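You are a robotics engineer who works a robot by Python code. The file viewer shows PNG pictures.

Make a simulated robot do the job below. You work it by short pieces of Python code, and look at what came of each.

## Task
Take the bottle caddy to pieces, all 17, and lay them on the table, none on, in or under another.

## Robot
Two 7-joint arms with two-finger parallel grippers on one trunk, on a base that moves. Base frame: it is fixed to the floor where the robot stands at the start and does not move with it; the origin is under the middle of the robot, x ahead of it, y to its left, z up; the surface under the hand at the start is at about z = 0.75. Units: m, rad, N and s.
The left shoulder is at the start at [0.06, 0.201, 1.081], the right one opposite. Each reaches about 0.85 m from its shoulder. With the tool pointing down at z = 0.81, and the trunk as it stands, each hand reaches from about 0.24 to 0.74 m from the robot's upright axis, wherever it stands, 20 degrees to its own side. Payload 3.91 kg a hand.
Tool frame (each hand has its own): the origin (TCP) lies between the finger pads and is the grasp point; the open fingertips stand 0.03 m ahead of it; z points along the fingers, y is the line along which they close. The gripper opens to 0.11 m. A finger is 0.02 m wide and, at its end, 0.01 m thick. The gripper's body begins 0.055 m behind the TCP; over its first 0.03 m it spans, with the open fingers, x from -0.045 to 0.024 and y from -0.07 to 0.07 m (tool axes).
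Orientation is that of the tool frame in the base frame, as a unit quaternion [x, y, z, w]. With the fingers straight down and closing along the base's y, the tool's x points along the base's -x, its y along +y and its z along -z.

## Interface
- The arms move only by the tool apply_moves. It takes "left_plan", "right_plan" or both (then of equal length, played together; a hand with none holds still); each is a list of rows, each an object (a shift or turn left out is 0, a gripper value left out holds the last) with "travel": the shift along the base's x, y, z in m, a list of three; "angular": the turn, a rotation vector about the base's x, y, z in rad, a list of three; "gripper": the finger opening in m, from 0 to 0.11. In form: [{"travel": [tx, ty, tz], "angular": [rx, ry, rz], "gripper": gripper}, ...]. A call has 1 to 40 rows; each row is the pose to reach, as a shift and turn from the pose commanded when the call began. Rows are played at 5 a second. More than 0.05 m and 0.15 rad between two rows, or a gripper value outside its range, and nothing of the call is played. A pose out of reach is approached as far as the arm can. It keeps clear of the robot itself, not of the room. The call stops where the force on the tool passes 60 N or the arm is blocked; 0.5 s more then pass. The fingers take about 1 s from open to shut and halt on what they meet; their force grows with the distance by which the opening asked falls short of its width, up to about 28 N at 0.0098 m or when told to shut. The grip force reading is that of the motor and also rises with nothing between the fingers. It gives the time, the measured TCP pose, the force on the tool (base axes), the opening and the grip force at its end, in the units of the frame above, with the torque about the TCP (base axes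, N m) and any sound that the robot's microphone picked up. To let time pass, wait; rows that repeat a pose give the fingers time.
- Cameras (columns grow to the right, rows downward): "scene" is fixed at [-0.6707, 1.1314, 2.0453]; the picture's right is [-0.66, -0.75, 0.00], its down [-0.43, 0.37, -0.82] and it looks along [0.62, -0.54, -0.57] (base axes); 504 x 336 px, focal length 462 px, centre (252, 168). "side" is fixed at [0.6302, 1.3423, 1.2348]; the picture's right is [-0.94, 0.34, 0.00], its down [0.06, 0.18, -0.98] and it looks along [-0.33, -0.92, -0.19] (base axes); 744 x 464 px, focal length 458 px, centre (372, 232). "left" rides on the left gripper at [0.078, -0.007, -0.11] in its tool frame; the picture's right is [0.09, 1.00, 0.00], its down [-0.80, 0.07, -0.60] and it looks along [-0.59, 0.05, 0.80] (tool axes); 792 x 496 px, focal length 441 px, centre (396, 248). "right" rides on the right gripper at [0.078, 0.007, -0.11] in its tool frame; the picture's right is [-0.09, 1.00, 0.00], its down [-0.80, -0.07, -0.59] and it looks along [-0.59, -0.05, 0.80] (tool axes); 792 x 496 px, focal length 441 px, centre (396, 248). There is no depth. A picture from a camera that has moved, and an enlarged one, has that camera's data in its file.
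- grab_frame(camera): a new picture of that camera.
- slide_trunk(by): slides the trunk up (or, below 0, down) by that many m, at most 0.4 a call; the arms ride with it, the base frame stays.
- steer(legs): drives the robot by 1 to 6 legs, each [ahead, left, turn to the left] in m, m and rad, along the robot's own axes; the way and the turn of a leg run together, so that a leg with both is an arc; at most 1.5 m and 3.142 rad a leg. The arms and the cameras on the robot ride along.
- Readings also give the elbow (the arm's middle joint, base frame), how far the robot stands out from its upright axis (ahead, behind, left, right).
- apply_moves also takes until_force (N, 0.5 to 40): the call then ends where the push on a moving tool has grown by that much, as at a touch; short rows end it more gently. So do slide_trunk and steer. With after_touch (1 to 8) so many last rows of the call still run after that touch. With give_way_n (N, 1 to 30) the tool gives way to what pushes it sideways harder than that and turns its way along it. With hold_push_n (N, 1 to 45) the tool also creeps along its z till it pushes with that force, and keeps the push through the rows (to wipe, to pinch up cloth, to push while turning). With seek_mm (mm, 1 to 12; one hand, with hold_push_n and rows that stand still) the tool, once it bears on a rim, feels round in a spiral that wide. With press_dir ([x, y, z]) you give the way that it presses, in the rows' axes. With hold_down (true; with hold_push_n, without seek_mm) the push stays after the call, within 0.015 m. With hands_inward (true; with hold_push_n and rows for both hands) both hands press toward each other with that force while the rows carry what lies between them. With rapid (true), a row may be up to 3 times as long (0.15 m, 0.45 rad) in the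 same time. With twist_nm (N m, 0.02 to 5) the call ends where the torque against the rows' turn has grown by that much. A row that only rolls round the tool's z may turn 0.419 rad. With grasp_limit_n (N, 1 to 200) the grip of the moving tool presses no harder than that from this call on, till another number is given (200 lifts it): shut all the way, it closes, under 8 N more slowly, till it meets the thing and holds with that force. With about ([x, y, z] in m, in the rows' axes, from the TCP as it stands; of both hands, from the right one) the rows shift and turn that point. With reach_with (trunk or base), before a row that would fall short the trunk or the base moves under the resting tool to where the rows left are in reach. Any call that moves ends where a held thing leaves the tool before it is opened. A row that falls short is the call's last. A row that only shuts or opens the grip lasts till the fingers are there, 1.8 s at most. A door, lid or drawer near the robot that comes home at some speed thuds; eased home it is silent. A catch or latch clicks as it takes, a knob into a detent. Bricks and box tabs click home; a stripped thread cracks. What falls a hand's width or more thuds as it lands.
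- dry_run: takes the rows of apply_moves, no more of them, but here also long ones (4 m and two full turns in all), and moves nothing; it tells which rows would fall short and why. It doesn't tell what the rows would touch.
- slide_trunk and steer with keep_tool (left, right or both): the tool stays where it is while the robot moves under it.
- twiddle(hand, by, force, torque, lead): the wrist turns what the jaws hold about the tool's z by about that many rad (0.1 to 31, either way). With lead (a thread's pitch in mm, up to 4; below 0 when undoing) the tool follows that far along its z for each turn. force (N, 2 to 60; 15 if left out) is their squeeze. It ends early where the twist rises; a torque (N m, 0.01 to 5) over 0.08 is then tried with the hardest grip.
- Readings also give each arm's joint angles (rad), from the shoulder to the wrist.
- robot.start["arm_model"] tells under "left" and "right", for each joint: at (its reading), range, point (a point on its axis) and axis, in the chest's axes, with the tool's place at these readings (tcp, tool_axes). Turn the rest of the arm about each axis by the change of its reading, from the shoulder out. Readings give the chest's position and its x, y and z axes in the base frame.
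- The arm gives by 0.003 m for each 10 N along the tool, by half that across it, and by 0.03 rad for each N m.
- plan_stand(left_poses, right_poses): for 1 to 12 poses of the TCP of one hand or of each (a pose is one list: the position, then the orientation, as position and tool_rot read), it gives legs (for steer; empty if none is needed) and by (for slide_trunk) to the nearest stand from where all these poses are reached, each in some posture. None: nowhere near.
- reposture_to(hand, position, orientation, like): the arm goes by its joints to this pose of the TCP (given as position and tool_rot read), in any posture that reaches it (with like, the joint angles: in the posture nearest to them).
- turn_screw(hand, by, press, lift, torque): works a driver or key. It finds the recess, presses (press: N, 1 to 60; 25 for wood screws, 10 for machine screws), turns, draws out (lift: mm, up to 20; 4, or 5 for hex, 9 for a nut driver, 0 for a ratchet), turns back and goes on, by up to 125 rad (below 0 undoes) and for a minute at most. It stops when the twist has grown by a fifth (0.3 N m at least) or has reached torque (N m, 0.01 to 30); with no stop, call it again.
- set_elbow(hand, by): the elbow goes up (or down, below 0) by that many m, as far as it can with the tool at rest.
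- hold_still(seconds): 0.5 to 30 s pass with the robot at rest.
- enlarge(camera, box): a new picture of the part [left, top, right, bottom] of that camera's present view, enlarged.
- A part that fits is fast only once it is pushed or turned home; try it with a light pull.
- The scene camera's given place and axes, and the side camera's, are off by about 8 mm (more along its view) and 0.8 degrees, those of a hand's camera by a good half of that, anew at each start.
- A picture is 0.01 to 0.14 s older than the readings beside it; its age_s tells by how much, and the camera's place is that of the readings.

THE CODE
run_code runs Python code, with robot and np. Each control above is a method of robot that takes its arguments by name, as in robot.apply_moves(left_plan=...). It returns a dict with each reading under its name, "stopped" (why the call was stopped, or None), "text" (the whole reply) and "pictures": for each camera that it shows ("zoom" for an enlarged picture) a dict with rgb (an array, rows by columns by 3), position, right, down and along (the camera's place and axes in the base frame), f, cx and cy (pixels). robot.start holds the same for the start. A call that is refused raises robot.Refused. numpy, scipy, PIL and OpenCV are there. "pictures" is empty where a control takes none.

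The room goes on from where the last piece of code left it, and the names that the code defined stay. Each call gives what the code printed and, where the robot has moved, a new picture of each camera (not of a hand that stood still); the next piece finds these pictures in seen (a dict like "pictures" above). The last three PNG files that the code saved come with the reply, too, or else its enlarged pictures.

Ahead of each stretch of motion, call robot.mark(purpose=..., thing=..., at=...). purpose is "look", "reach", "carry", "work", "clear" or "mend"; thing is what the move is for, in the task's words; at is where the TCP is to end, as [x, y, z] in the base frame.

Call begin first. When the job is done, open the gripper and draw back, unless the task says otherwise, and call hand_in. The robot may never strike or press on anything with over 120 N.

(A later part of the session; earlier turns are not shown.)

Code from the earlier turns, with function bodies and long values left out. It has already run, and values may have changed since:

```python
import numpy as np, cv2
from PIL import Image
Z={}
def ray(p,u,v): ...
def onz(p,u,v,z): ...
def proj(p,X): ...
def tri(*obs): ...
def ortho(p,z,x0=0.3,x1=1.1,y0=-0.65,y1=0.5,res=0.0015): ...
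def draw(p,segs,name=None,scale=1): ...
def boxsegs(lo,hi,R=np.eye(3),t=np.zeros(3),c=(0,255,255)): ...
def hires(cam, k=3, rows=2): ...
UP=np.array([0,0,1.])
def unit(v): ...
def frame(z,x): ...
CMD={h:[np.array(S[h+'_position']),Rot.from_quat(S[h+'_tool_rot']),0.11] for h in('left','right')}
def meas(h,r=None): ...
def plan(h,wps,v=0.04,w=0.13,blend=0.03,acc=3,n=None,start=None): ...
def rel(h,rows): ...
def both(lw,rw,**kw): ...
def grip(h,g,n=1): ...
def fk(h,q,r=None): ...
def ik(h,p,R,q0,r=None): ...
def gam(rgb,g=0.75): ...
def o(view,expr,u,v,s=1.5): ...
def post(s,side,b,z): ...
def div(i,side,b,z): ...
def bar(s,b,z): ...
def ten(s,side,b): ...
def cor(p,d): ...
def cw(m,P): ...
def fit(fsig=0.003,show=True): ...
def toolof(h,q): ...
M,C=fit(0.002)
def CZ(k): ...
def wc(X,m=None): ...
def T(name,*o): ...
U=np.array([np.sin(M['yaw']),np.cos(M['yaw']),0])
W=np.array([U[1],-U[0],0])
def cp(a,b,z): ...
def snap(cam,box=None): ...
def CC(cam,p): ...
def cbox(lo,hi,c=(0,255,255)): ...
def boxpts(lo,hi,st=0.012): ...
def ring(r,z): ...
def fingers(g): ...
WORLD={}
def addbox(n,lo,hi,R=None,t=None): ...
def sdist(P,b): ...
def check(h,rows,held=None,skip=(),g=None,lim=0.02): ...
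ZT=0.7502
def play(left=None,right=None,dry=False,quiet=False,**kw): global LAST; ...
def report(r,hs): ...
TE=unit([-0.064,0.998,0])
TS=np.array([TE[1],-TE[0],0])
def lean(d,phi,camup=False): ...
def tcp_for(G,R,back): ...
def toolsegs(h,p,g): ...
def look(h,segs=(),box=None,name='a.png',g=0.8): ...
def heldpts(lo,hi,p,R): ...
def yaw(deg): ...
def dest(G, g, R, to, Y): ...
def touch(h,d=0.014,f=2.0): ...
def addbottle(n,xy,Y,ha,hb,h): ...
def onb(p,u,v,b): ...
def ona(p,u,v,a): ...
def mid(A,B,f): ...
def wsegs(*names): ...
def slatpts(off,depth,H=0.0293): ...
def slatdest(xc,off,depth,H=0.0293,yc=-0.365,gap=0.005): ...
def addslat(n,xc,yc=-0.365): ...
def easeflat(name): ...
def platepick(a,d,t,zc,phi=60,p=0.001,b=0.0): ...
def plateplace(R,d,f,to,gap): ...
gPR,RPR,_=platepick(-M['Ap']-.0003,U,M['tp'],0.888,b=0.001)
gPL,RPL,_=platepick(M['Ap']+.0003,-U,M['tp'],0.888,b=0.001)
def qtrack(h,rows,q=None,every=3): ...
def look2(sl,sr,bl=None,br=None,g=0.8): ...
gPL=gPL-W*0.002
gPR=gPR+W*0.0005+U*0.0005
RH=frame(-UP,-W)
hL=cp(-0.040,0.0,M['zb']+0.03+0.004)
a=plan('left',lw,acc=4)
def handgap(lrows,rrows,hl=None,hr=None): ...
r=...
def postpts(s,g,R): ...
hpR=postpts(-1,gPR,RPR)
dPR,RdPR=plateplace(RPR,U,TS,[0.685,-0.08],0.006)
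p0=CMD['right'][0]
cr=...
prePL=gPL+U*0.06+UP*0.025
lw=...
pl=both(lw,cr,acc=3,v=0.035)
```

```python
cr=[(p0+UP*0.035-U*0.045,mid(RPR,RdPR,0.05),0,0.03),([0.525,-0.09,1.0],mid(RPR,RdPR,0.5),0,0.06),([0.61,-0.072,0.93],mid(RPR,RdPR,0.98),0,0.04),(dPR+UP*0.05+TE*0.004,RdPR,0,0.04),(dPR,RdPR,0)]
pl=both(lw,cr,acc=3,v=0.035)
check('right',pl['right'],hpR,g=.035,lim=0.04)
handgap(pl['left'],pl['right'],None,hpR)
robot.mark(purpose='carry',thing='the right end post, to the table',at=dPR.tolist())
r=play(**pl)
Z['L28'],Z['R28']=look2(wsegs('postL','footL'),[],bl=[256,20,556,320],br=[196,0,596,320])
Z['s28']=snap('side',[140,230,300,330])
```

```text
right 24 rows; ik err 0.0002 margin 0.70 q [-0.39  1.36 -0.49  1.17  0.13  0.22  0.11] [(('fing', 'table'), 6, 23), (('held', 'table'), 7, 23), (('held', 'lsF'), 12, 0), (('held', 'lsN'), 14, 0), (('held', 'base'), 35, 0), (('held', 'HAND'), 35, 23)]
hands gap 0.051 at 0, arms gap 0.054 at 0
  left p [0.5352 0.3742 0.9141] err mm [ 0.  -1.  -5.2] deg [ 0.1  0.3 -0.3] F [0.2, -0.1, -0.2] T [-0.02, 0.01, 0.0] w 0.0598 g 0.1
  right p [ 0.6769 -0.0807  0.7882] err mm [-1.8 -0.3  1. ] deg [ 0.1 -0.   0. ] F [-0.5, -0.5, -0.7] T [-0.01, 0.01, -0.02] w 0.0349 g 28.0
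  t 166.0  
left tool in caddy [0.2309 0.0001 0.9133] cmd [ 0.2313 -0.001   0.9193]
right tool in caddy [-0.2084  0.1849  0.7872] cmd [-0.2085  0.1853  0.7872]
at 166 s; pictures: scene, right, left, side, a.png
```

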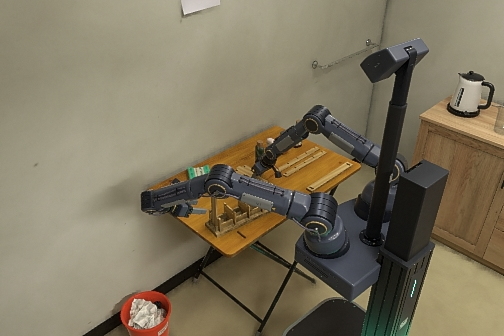

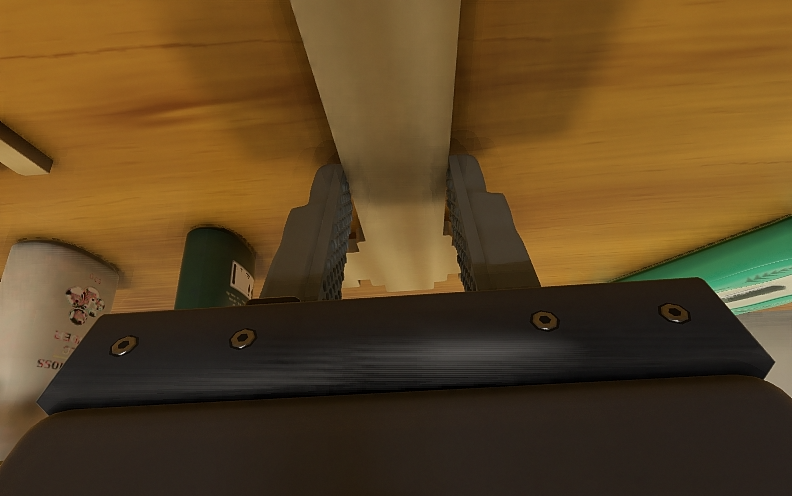

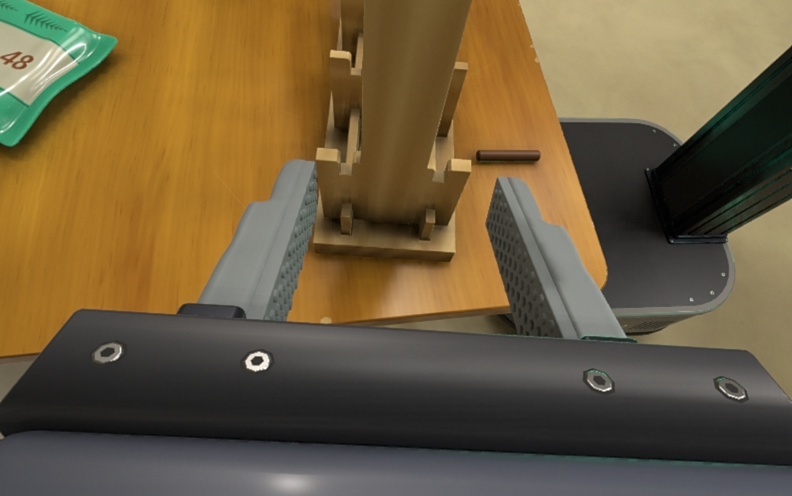

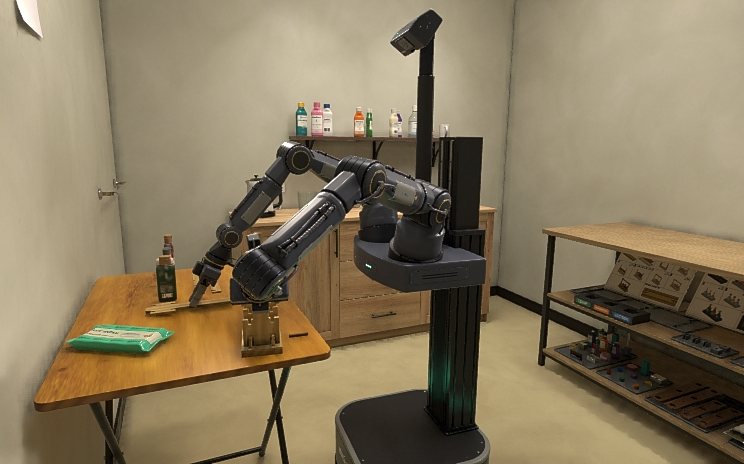

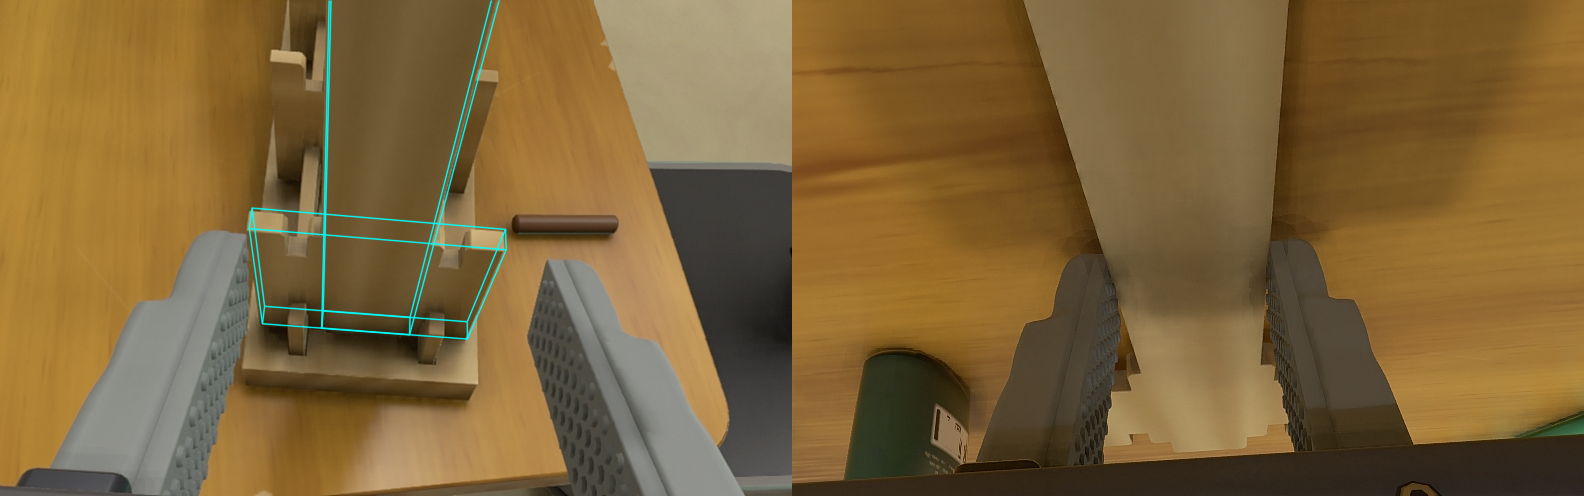

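```python
CMD['left'][0]=CMD['left'][0]-UP*0.0056
robot.mark(purpose='carry',thing='the right end post, to the table',at=(dPR-UP*0.006).tolist())
r=touch('right',0.011,2.0);print((CMD['right'][0]-dPR)*1000)
TF=np.stack([TS,TE,UP],1)
addbox('lpostR',[-.152,-.018,ZT],[.135,.018,ZT+.008],TF,[0.685,-0.08,0]);addbox('lfootR',[.054,-.042,ZT],[.12,.042,ZT+.008],TF,[0.685,-0.08,0])
hR=cp(0.040,0.001,M['zb']+0.03+0.004)
p0=CMD['right'][0]
rw=[(p0+UP*0.07-TS*0.015,RdPR,0.052,0.04),([0.58,0.06,0.935],mid(RdPR,RH,0.7),0.01,0.06),(hR+UP*0.12,RH,0.0,0.04),(hR,RH,0.0)]
gPL=platepick(M['Ap']+.0006,-U,M['tp'],0.888,b=-0.0005)[0]
b=plan('right',rw,start=(p0,RdPR,0.052),acc=4);a=plan('left',[(gPL,RPL,0.058)],v=0.02)
a=[tuple(CMD['left'])]*(len(b)-len(a))+a
check('right',b,lim=0.03);handgap(a,b)
if r['stopped']:
    robot.mark(purpose='clear',thing='the right end post',at=(p0+UP*0.07).tolist())
    r=play(right=grip('right',0.052),quiet=True)
    robot.mark(purpose='reach',thing='the caddy base (to hold it down) and the left end post',at=hR.tolist())
    r=play(left=a,right=b)
    Z['L29'],Z['R29']=look2(wsegs('postL','footL'),wsegs('lsN','base','div1','div0'),br=[150,0,650,320])
```

```text
right p [ 0.6783 -0.0807  0.7831] err mm [-0.4 -0.3  0.5] deg [ 0.1 -0.2  0. ] F [0.5, 0.1, 0.0] T [0.03, -0.08, -0.04] w 0.0349 g 28.4
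  t 167.4 ["stopped in row 4 (right hand): the force on the tool changed by as much as was asked; the commanded pose now lies on the row's line, as far along as the tool got"] STOP
[ 0.    0.   -4.62]
right 16 rows; ik err 0.0002 margin 0.47 q [-0.82  1.59 -0.49  0.77  0.28  1.06  0.69] [(('fing', 'base'), 4, 15), (('fing', 'lpostR'), 8, 0), (('fing', 'table'), 10, 0), (('fing', 'lsF'), 12, 15), (('fing', 'div1'), 13, 13), (('fing', 'lsN'), 13, 15), (('fing', 'div0'), 21, 13), (('body', 'div1'), 23, 15), (('body', 'div0'), 23, 15)]
hands gap 0.041 at 15, arms gap 0.103 at 15
  left p [0.5294 0.3142 0.894 ] err mm [-0.6 -1.5 -0.3] deg [ 0.1  0.4 -0.2] F [-0.5, 0.0, -0.5] T [0.01, 0.03, 0.01] w 0.058 g 0.1
  right p [0.5186 0.1844 0.8018] err mm [-0.3 -0.2 -0.3] deg [-0.2 -0.2 -0. ] F [0.2, 0.0, -0.6] T [0.01, -0.03, -0.01] w 0.0 g 21.8
  t 172.0  
left tool in caddy [0.1704 0.0003 0.8956] cmd [ 0.1716 -0.0005  0.8943]
right tool in caddy [ 0.0403 -0.0008  0.8009] cmd [0.04   0.001  0.8021]
at 172 s; pictures: scene, right, left, side, a.png
```

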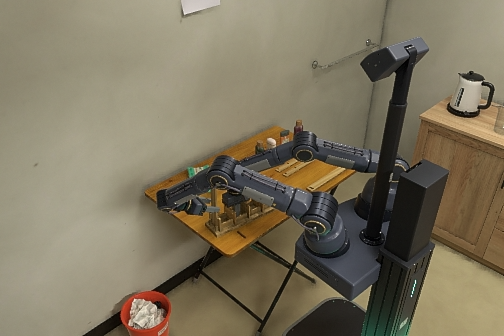

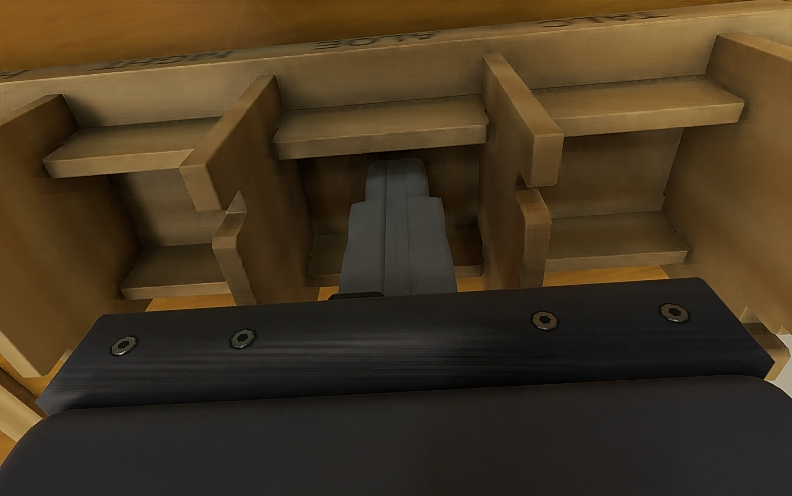

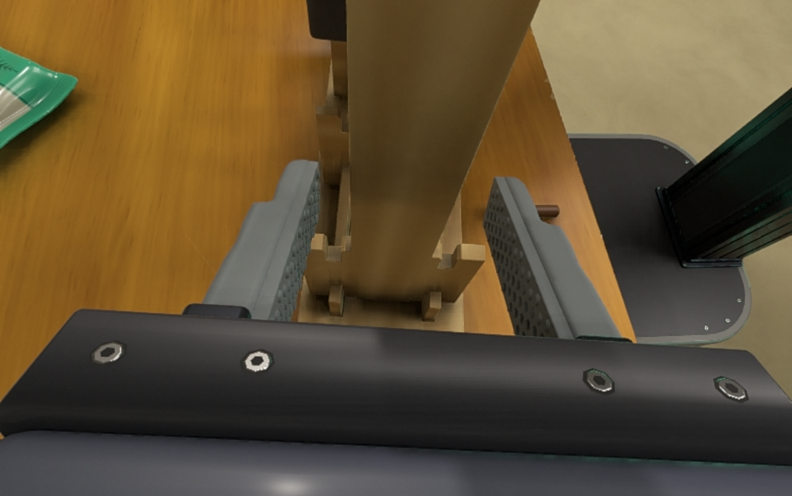

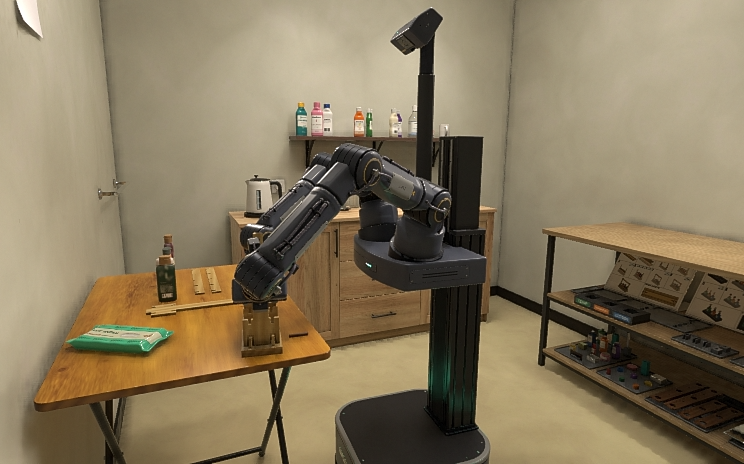

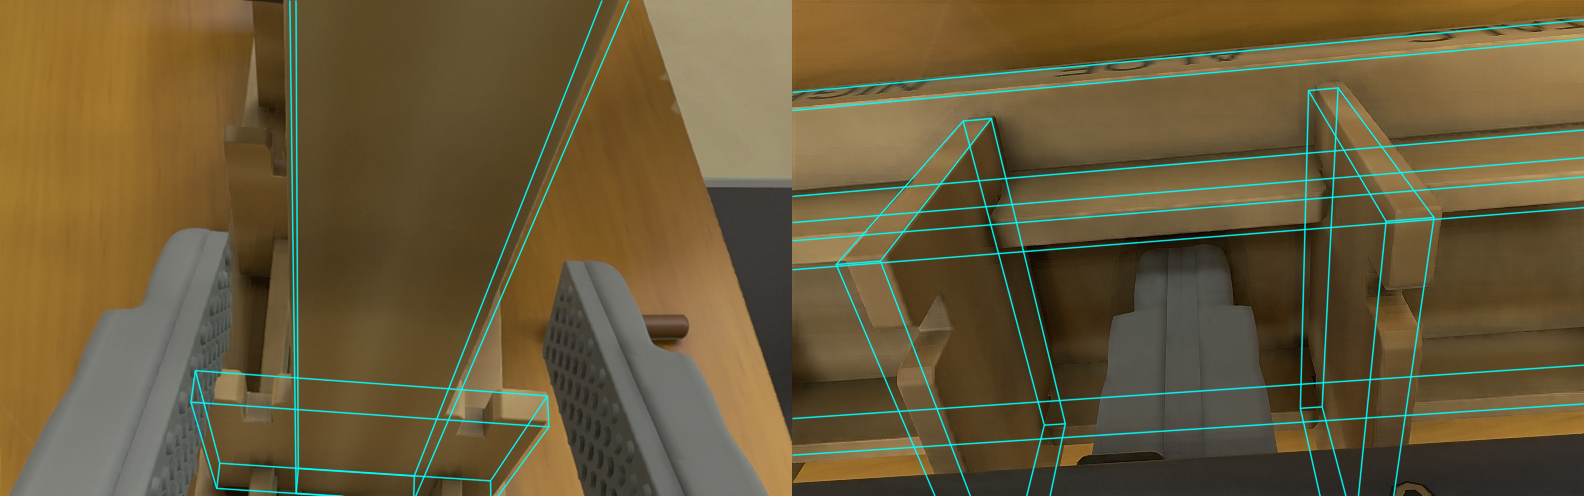

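```python
robot.mark(purpose='work',thing='the caddy base, held down',at=(hR-UP*0.004).tolist())
r=play(right=grip('right',0.0,6),hold_push_n=25,hold_down=True)
gPL=gPL+W*0.0006
if r['right_wrist_force'][2]>18:
    robot.mark(purpose='work',thing='the left end post, pulled out of the base',at=(gPL+UP*0.045).tolist())
    r=play(left=[(gPL,RPL,0.046),(gPL,RPL,0.0)])
    r=play(left=plan('left',[(gPL+UP*0.045,RPL,0)],v=0.004,acc=2),until_force=18)
    print((CMD['left'][0]-gPL)*1000,r['right_wrist_force'],r['right_position'])
Z['L30']=snap('left',[256,40,556,320])
```

```text
right p [0.519  0.1847 0.7983] err mm [ 0.1  0.1 -3.8] deg [-0.2 -0.1 -0. ] F [-7.3, -6.7, 23.6] T [-0.11, 0.13, 0.01] w 0.0 g 21.9
  t 173.5  
  left p [0.5299 0.3137 0.8938] err mm [-0.7 -2.  -0.5] deg [ 0.1  0.4 -0.2] F [1.7, -0.2, 0.7] T [0.03, -0.02, -0.05] w 0.0349 g 28.6
  t 174.7  
  left p [0.5311 0.3153 0.939 ] err mm [ 0.5 -0.4 -0.3] deg [ 0.1  0.4 -0.2] F [-0.7, 1.1, -0.4] T [0.04, 0.02, 0.01] w 0.0349 g 27.7
  t 177.7 ['heard: pop'] 
[ 0.  0. 45.] [-5.3, -6.0, 26.1] [0.5191, 0.1847, 0.7983]
at 178 s; pictures: scene, right, left, side, 209_zoom.png
```

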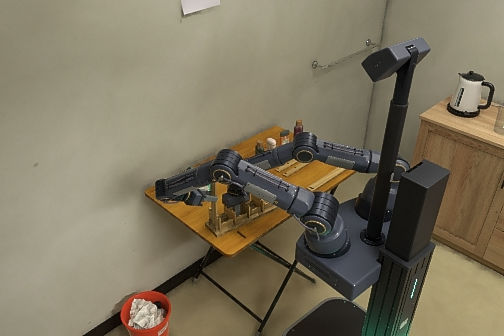

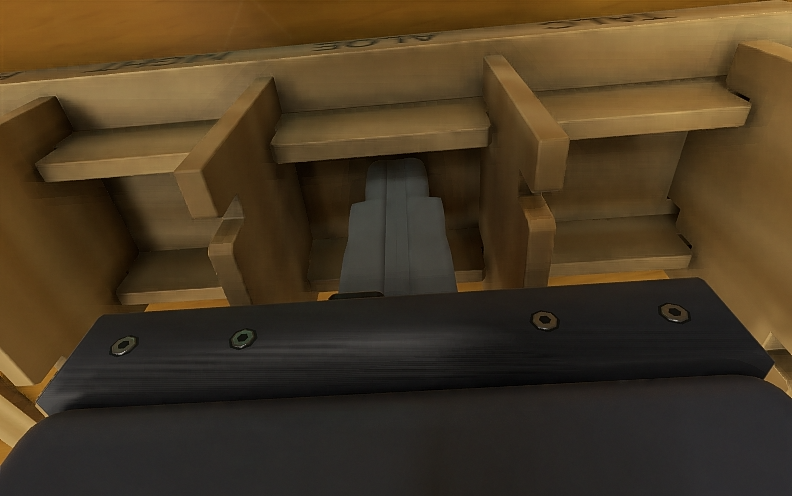

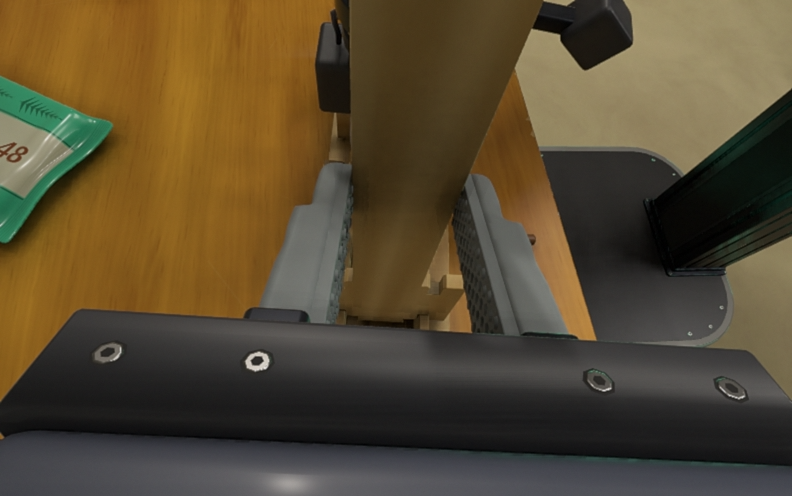

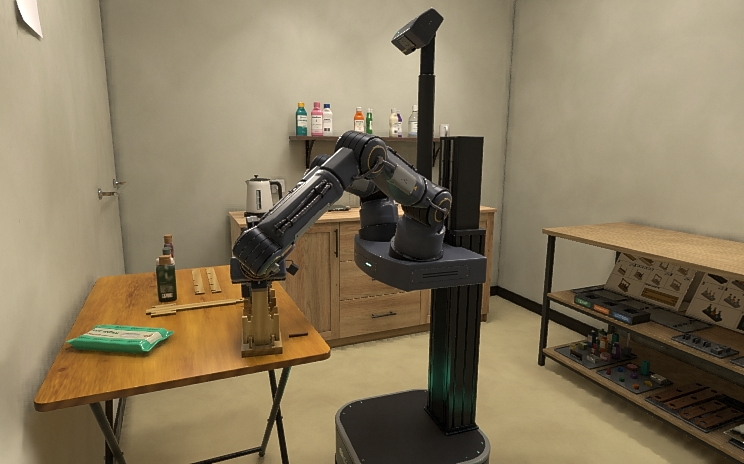

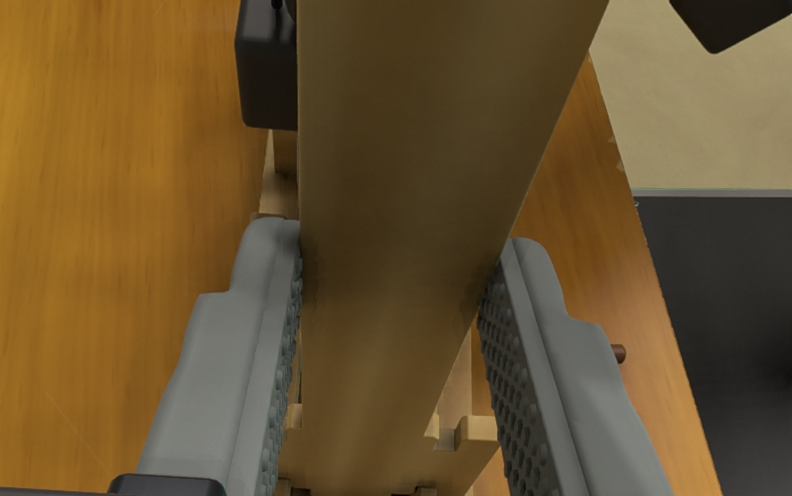

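```python
q=CC('left',Z['L30'])
print('ear',ona(q,499,441,M['Ap']+.0044),ona(q,494,415,M['Ap']-.0032),onb(q,499,441,-M['Wc']+.0007))
print('edges',[ona(q,u,v,M['Ap']+.0044) for u,v in[(298,2),(303,403),(606,2),(424,434)]])
Z['R30']=snap('right',[600,0,792,280]);Z['L30b']=snap('left',[330,255,480,340]);Z['sc30']=snap('scene',[185,150,269,240]);Z['sd30']=snap('side',[205,275,329,360])
qr=CC('right',Z['R30']);qr['rgb']=gam(qr['rgb'])
for dz in(0.02,):
    segs=cbox([M['Ap']-.0032,-M['Wc']+.0007,M['zb']+dz],[M['Ap']+.0044,M['Wc']+.0007,M['zc']+dz])
ql=CC('left',Z['L30b']);ql['rgb']=gam(ql['rgb'])
Image.fromarray(np.hstack([draw(qr,segs),draw(ql,segs)])).save('a.png')
qs=CC('scene',Z['sc30']);qd=CC('side',Z['sd30'])
segs+=cbox([M['Ap']-.0032,-.011,M['zc']+dz],[M['Ap']+.0044,.011,M['zt']+dz])
Image.fromarray(np.hstack([cv2.resize(draw(qs,segs),(696,464)),draw(qd,segs)])).save('b.png')
```

```text
ear [ 0.1492 -0.0395  0.8435] [ 0.1416 -0.0379  0.8447] [ 0.147 -0.041  0.837]
edges [array([0.1492, 0.018 , 0.9928]), array([0.1492, 0.018 , 0.8639]), array([ 0.1492, -0.0168,  0.997 ]), array([ 0.1492, -0.017 ,  0.8453])]
at 178 s; pictures: a.png, b.png
```

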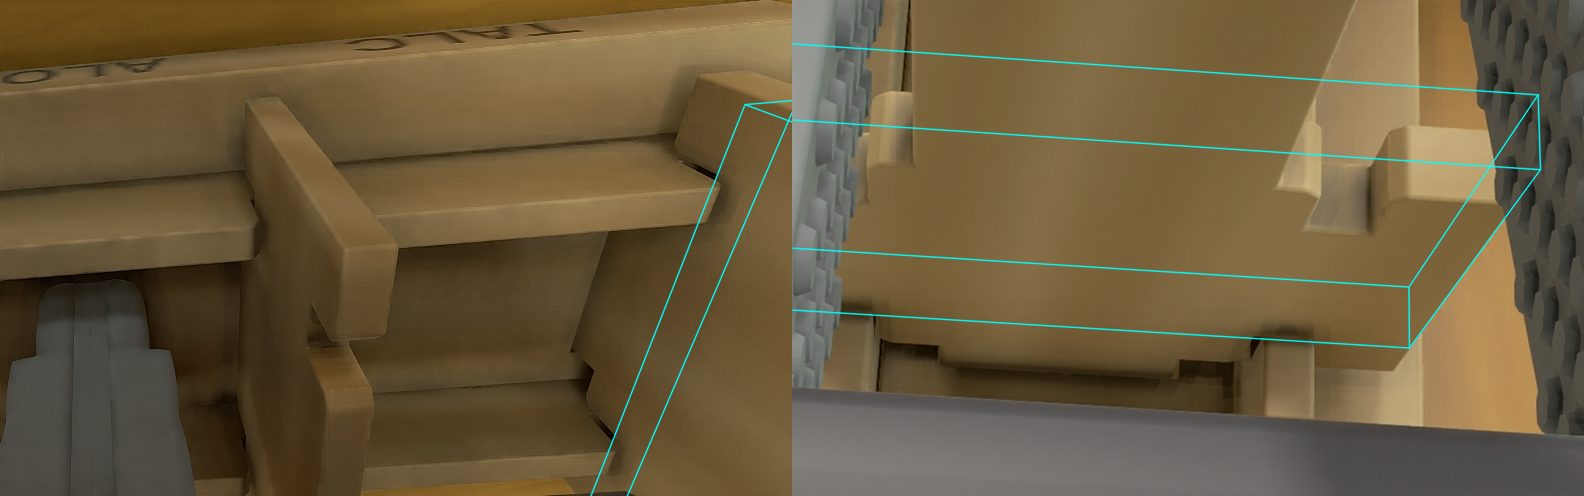

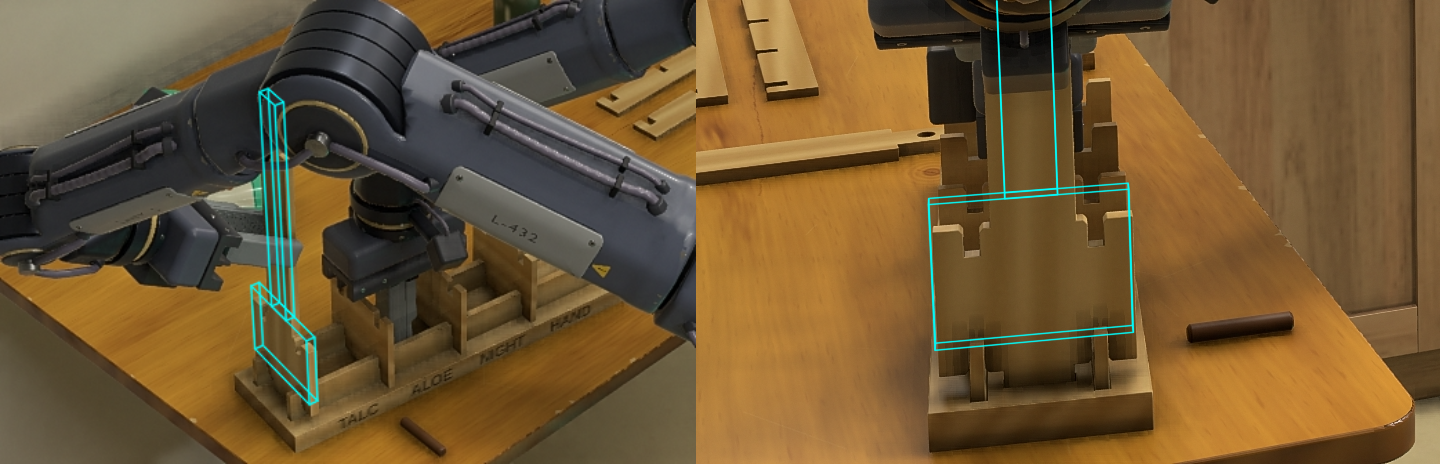

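```python
p0=CMD['left'][0]
robot.mark(purpose='work',thing='the left end post, pulled out of the base',at=(p0+UP*0.036).tolist())
r=play(left=plan('left',[(p0+UP*0.036,RPL,0)],v=0.004,acc=2),until_force=7)
print((CMD['left'][0]-p0)*1000,r['right_wrist_force'])
Z['L31']=snap('left',[256,40,556,320]);Z['sd31']=snap('side',[205,275,329,360])
Image.fromarray(np.hstack([gam(Z['L31']['rgb'])[:464],gam(Z['sd31']['rgb'])])).save('a.png')
```

```text
left p [0.5304 0.3136 0.9753] err mm [-0.2 -2.1 -0. ] deg [ 0.1  0.4 -0.2] F [-0.1, 0.2, -1.1] T [-0.01, 0.0, 0.02] w 0.0349 g 27.9
  t 180.4  
[ 0.  0. 36.] [-6.8, -5.9, 26.3]
at 180 s; pictures: scene, left, side, a.png
```

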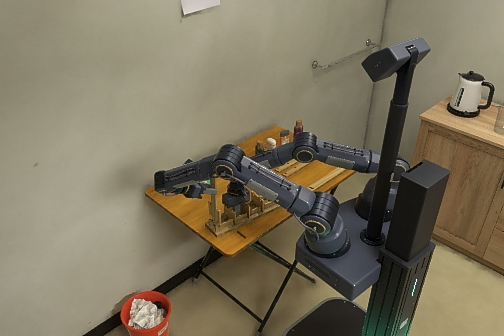

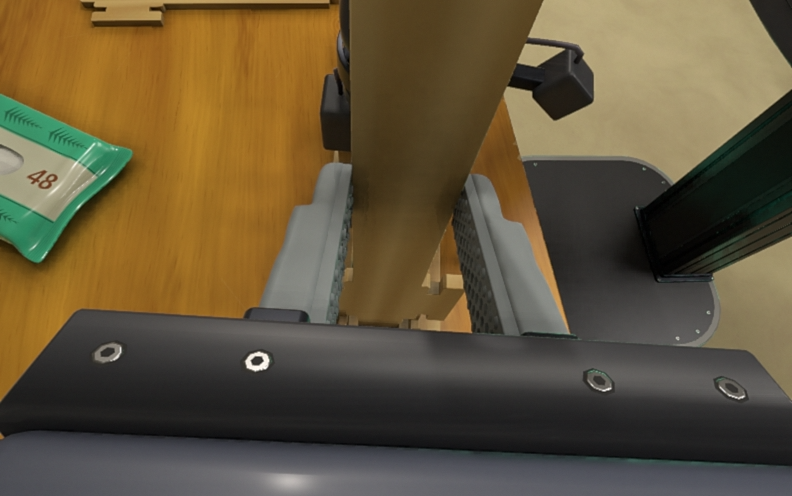

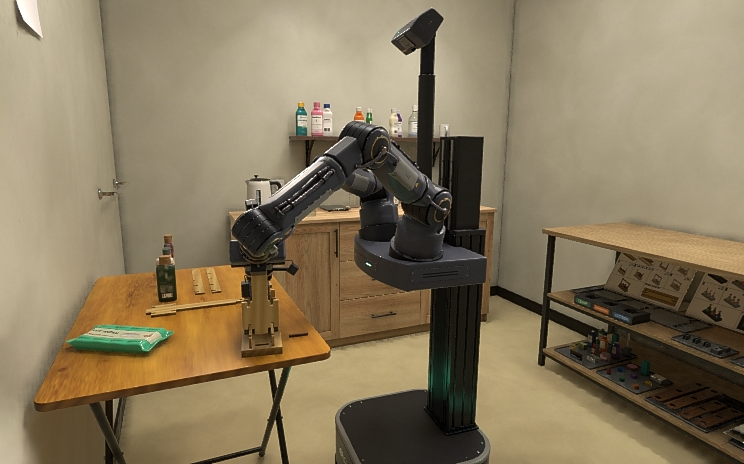

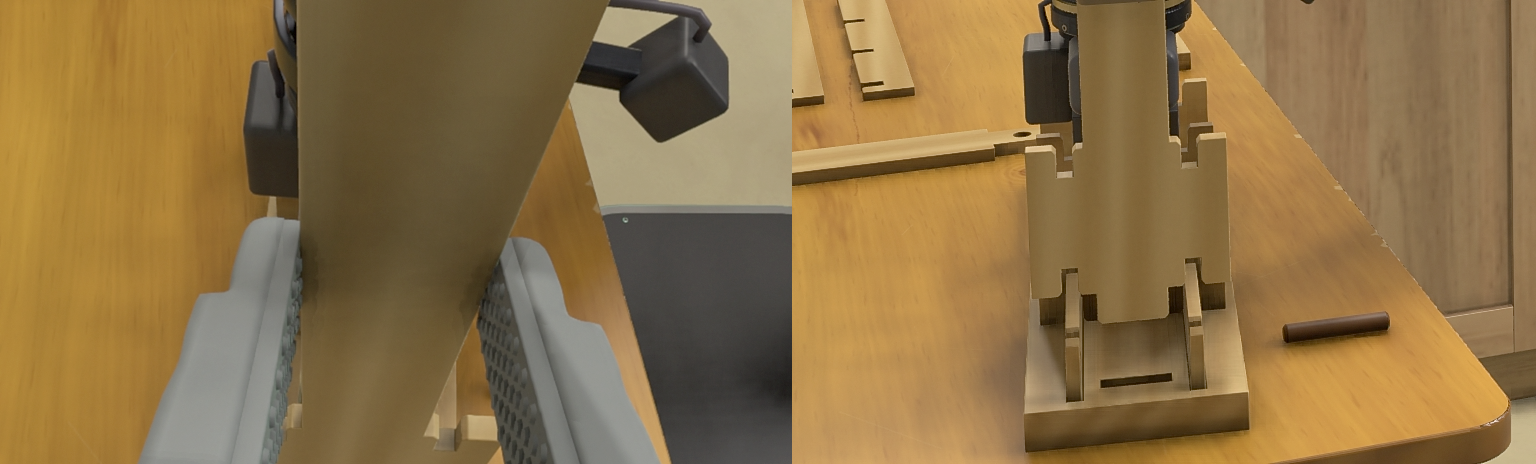

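```python
for k in('postL','footL','tenL'): WORLD.pop(k,None)
M['cx']+=0.0004;M['cy']+=0.0005
hpL=postpts(1,gPL+UP*0.0355,RPL)
CMD['right'][0]=hR-UP*0.0132
dPL,RdPL=plateplace(RPL,-U,TS,[0.735,0.302],0.007)
p0=CMD['left'][0]
cl=[(p0+UP*0.03+U*0.04+W*0.02,mid(RPL,RdPL,0.06),0,0.03),([0.60,0.345,1.02],mid(RPL,RdPL,0.5),0,0.06),([0.68,0.31,0.93],mid(RPL,RdPL,0.98),0,0.04),(dPL+UP*0.05,RdPL,0,0.04),(dPL,RdPL,0)]
ZD=0.823
gD,RD,_=platepick(-M['Ad'],U,M['td'],ZD,p=0.0012,b=0.001)
rw=[(hR+UP*0.11,RH,0.0,0.035),([0.50,0.03,0.93],mid(RH,RD,0.6),0.08,0.05),(gD-U*0.045+UP*0.03,RD,0.104,0.03),(gD,RD,0.102)]
pl=both(cl,rw,acc=3,v=0.035)
check('left',pl['left'],hpL,g=.035,lim=0.04);check('right',pl['right'],lim=0.03)
handgap(pl['left'],pl['right'],hpL,None)
play(dry=True,**pl)
```

```text
left 22 rows; ik err 0.0001 margin 0.18 q [ 0.13  1.3  -0.24  0.89 -0.1   0.38 -0.07] [(('fing', 'table'), 7, 21), (('held', 'table'), 8, 21), (('held', 'lsF'), 10, 0), (('held', 'lsN'), 18, 0), (('held', 'base'), 35, 0)]
right 22 rows; ik err 0.0002 margin 0.45 q [-0.09  1.21 -0.08  1.56  1.36  0.78  0.51] [(('fing', 'base'), 1, 0), (('fing', 'div-1'), 8, 20.5), (('fing', 'lsF'), 11, 0), (('fing', 'div1'), 13, 0), (('fing', 'lsN'), 13, 0), (('fing', 'table'), 19, 0), (('body', 'div1'), 21, 0), (('body', 'div0'), 21, 0), (('fing', 'div0'), 21, 0), (('body', 'lsN'), 26, 21), (('body', 'lsF'), 26, 21)]
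hands gap 0.051 at 0, arms gap 0.055 at 0
22 rows; every row is in reach
at 180 s; pictures: scene, side
```

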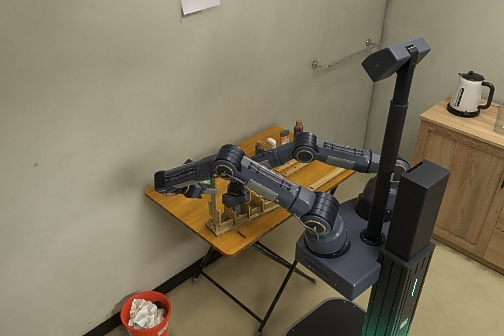

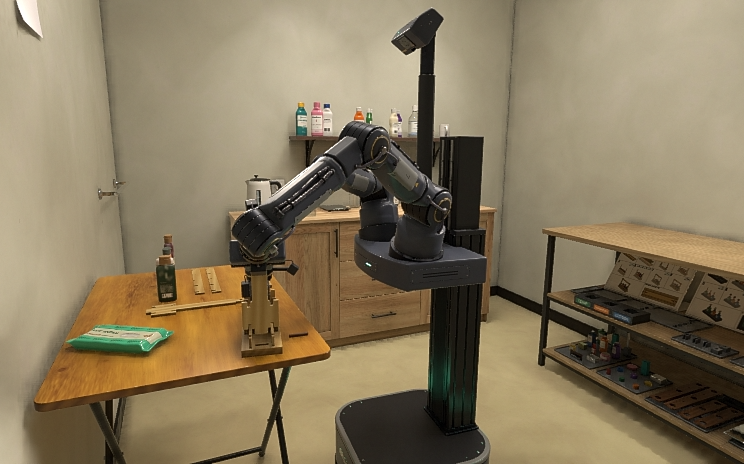

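```python
robot.mark(purpose='carry',thing='the left end post, to the table',at=dPL.tolist())
r=play(**pl)
def dsegs(i): return cbox([i*M['Ad']-M['td']/2,-M['Wc'],M['zb']],[i*M['Ad']+M['td']/2,M['Wc'],M['zc']])
Z['L32'],Z['R32']=look2([],dsegs(-1),bl=[196,0,596,320],br=[196,80,596,320])
Z['s32']=snap('side',[60,270,260,390]);Image.fromarray(Z['s32']['rgb']).save('b.png')
```

```text
left p [0.7294 0.2997 0.7894] err mm [ 0.7 -1.9  1.2] deg [ 0.4 -0.   0.5] F [1.0, -0.5, -0.7] T [0.04, 0.03, 0.01] w 0.0349 g 27.5
  right p [0.5036 0.0455 0.8262] err mm [-2.5 -1.3 -3.1] deg [-0.1  0.1 -0.1] F [0.6, -0.4, -0.1] T [0.02, 0.0, -0.02] w 0.1021 g 0.1
  t 186.4  
left tool in caddy [0.1739 0.1998 0.7895] cmd [0.1759 0.1983 0.7882]
right tool in caddy [-0.0992 -0.0008  0.8262] cmd [-0.0989  0.001   0.8293]
at 186 s; pictures: scene, right, left, side, a.png, b.png
```

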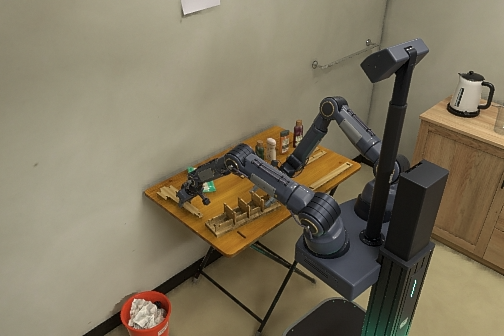

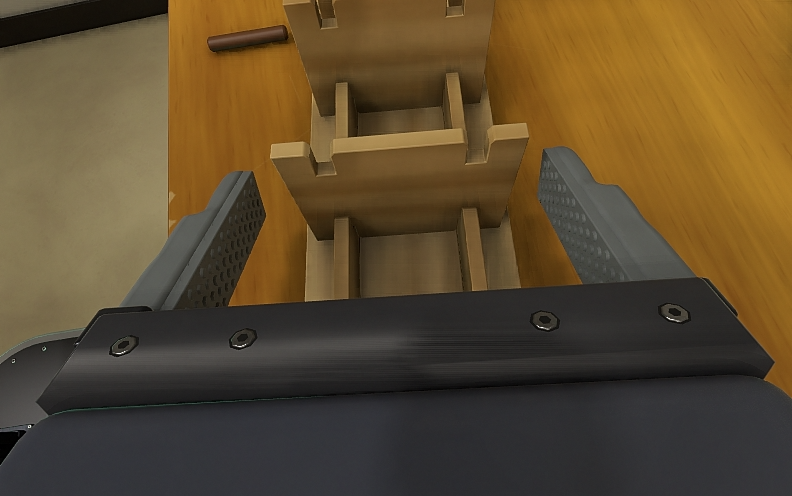

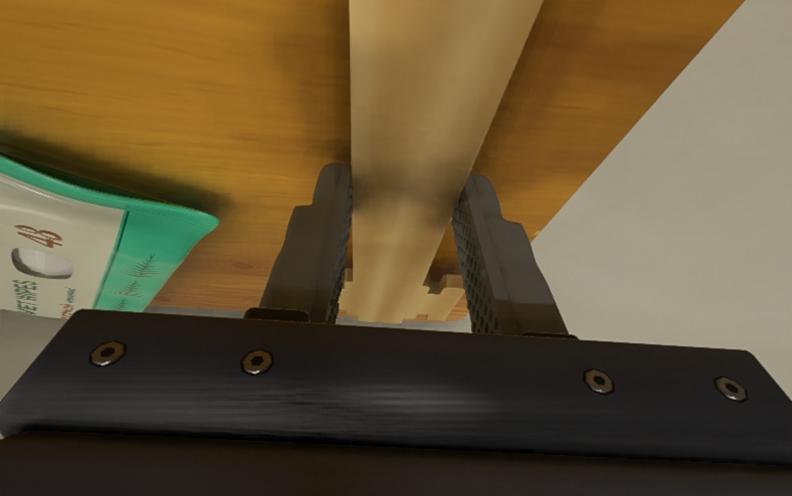

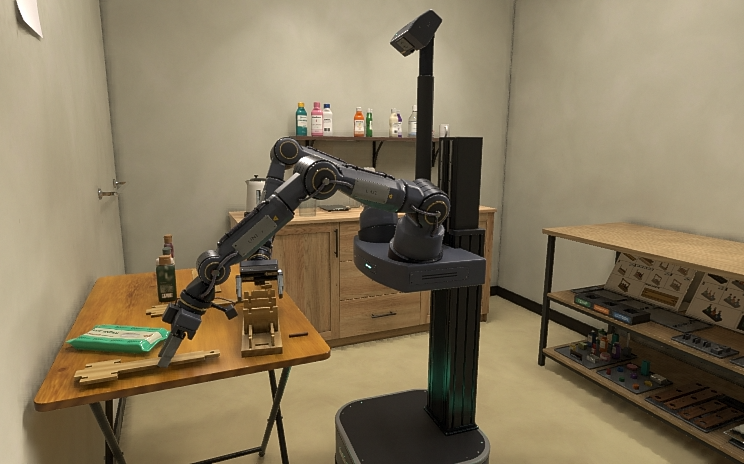

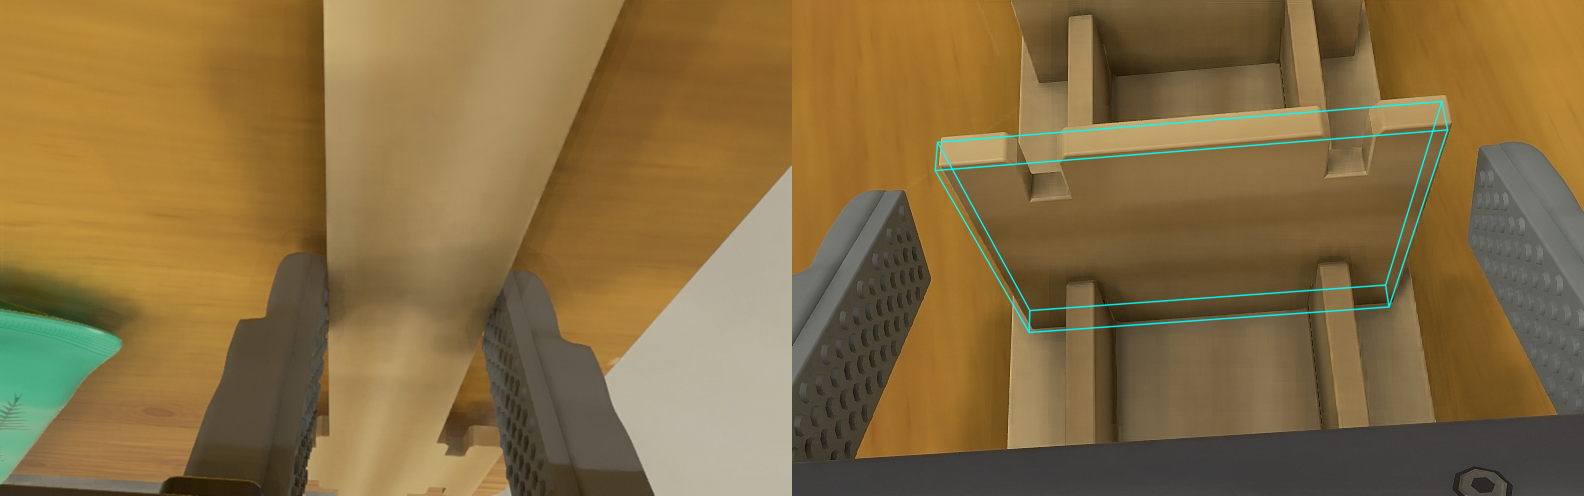

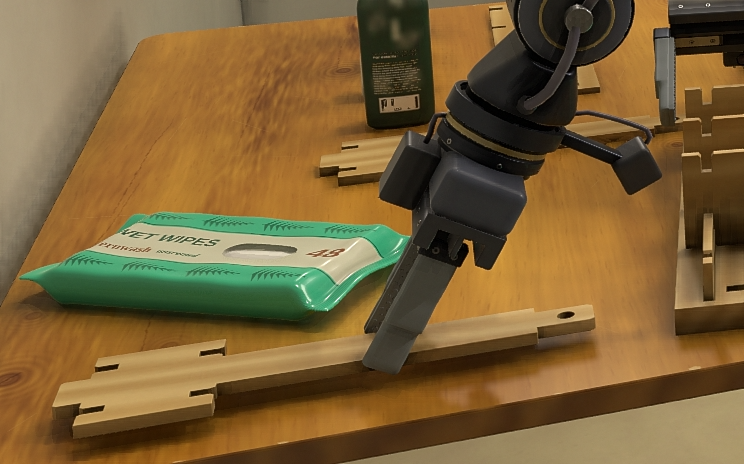

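```python
CMD['right'][0]=CMD['right'][0]+np.array([-0.0012,0,-0.003])
robot.mark(purpose='carry',thing='the left end post, to the table',at=(dPL-UP*0.007).tolist())
r=touch('left',0.012,2.0);print((CMD['left'][0]-dPL)*1000)
addbox('lpostL',[-.116,-.018,ZT],[.171,.018,ZT+.008],TF,[0.735,0.301,0]);addbox('lfootL',[.09,-.042,ZT],[.156,.042,ZT+.008],TF,[0.735,0.301,0])
gD=platepick(-M['Ad']+0.0007,U,M['td'],ZD-0.002,p=0.0012,b=0.0015)[0]
if r['stopped']:
    robot.mark(purpose='reach',thing='the right-hand divider',at=gD.tolist())
    r=play(left=grip('left',0.052,2),right=[(gD,RD,0.094),(gD,RD,0.0)])
    robot.mark(purpose='work',thing='the right-hand divider, lifted off the slats',at=(gD+UP*0.008).tolist())
    r=play(right=plan('right',[(gD+UP*0.008,RD,0)],v=0.004,acc=1),until_force=2)
Z['R33']=look('right',dsegs(-1)+dsegs(0),box=[196,40,596,320])
```

```text
left p [0.7283 0.301  0.7802] err mm [-0.4 -0.6  0.7] deg [ 0.2 -0.   0.3] F [0.4, -0.8, 1.4] T [-0.03, 0.01, 0.02] w 0.0349 g 28.0
  t 188.0 ["stopped in row 5 (left hand): the force on the tool changed by as much as was asked; the commanded pose now lies on the row's line, as far along as the tool got"] STOP
[ 0.    0.   -8.64]
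  left p [0.7285 0.3005 0.7802] err mm [-0.2 -1.1  0.7] deg [ 0.2 -0.   0.3] F [-0.9, -0.4, 0.3] T [0.0, -0.01, -0.03] w 0.0524 g 0.1
  right p [0.5059 0.0458 0.8272] err mm [-0.8 -1.7 -0.1] deg [-0.2  0.4 -0. ] F [-0.3, 0.1, 0.1] T [-0.03, 0.05, 0.02] w 0.0828 g 28.0
  t 189.5  
  right p [0.5044 0.0461 0.8361] err mm [-2.3 -1.4  0.8] deg [-0.2  0.4 -0. ] F [-0.1, -0.8, -0.8] T [-0.03, 0.03, 0.01] w 0.0828 g 28.3
  t 190.5  
tool in caddy [-0.1001  0.0001  0.8358]
at 191 s; pictures: scene, right, left, side, a.png
```

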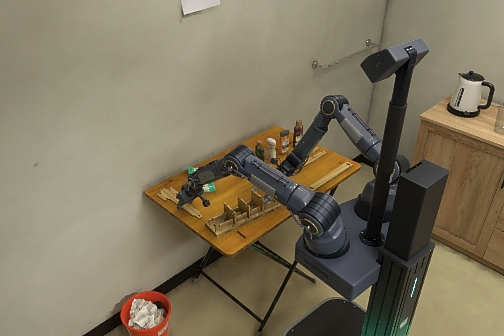

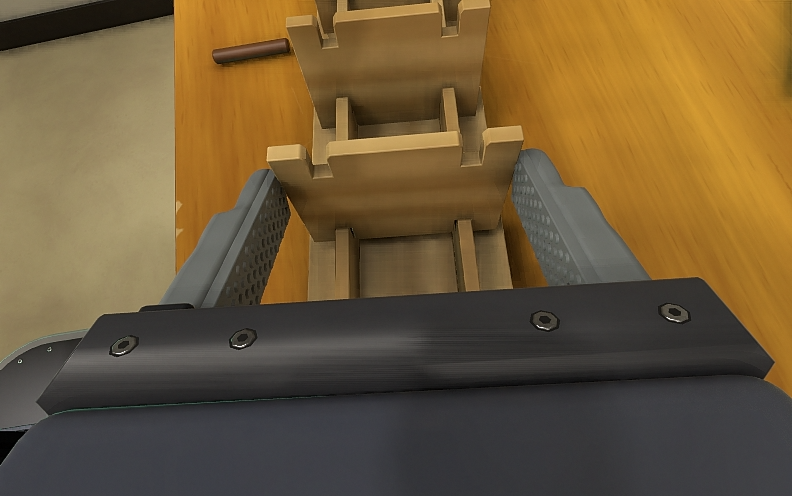

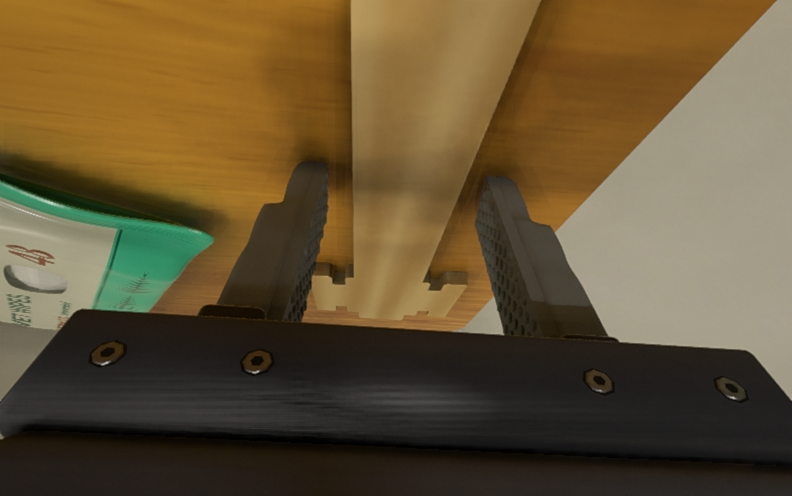

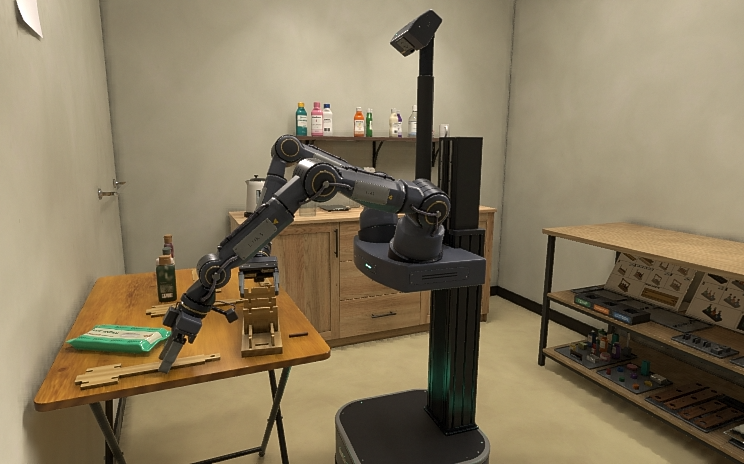

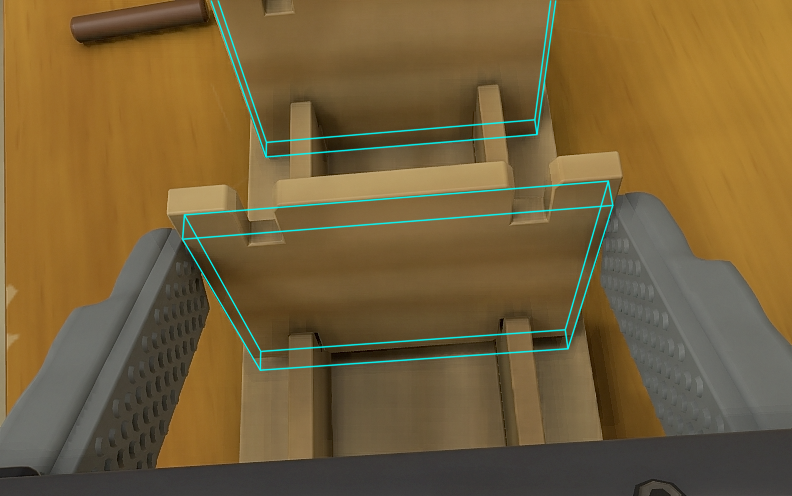

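```python
def divpts(i,g,R): return heldpts([i*M['Ad']-.0029,-M['Wc'],M['zb']],[i*M['Ad']+.0029,M['Wc'],M['zc']],g,R)
del WORLD['div-1']
hpD=divpts(-1,gD,RD)
dD,RdD=plateplace(RD,U,TS,[0.655,0.008],0.005)
cr=[(gD+UP*0.05,RD,0,0.012),(gD+UP*0.085-U*0.025+W*0.03,mid(RD,RdD,0.3),0,0.03),([0.615,0.008,0.885],mid(RD,RdD,0.9),0,0.04),(dD+UP*0.04,RdD,0,0.03),(dD,RdD,0)]
gE,RE,_=platepick(M['Ad']+0.0005,-U,M['td'],ZD-0.002,p=0.0012,b=0.0)
p0=CMD['left'][0]
lw=[(p0+UP*0.07-TS*0.02,RdPL,0.06,0.04),([0.60,0.31,0.91],mid(RdPL,RE,0.55),0.09,0.05),(gE+U*0.045+UP*0.03,RE,0.104,0.03),(gE,RE,0.102)]
pl=both(lw,cr,acc=3,v=0.035)
check('left',pl['left'],lim=0.03);check('right',pl['right'],hpD,g=.083,lim=0.03)
handgap(pl['left'],pl['right'],None,hpD)
```

```text
left 22 rows; ik err 0.0002 margin 0.51 q [ 0.46  1.15 -0.06  1.14  0.61  1.37  0.71] [(('fing', 'lpostL'), 8, 0), (('fing', 'table'), 8, 0), (('fing', 'div1'), 9, 21), (('fing', 'lsN'), 24, 21), (('fing', 'lsF'), 25, 21), (('body', 'lsN'), 25, 21), (('body', 'lsF'), 25, 21)]
right 22 rows; ik err 0.0002 margin 0.62 q [-0.63  1.44 -0.61  1.19  0.26  0.25  0.23] [(('held', 'lsN'), 1, 0), (('held', 'lsF'), 1, 0), (('fing', 'table'), 5, 21), (('held', 'table'), 7, 21), (('held', 'base'), 19, 0), (('fing', 'lpostR'), 20, 21), (('held', 'lfootR'), 26, 21), (('held', 'lpostR'), 29, 21)]
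hands gap 0.144 at 21, arms gap 0.198 at 21
at 191 s; pictures: none, as the robot has not moved
```

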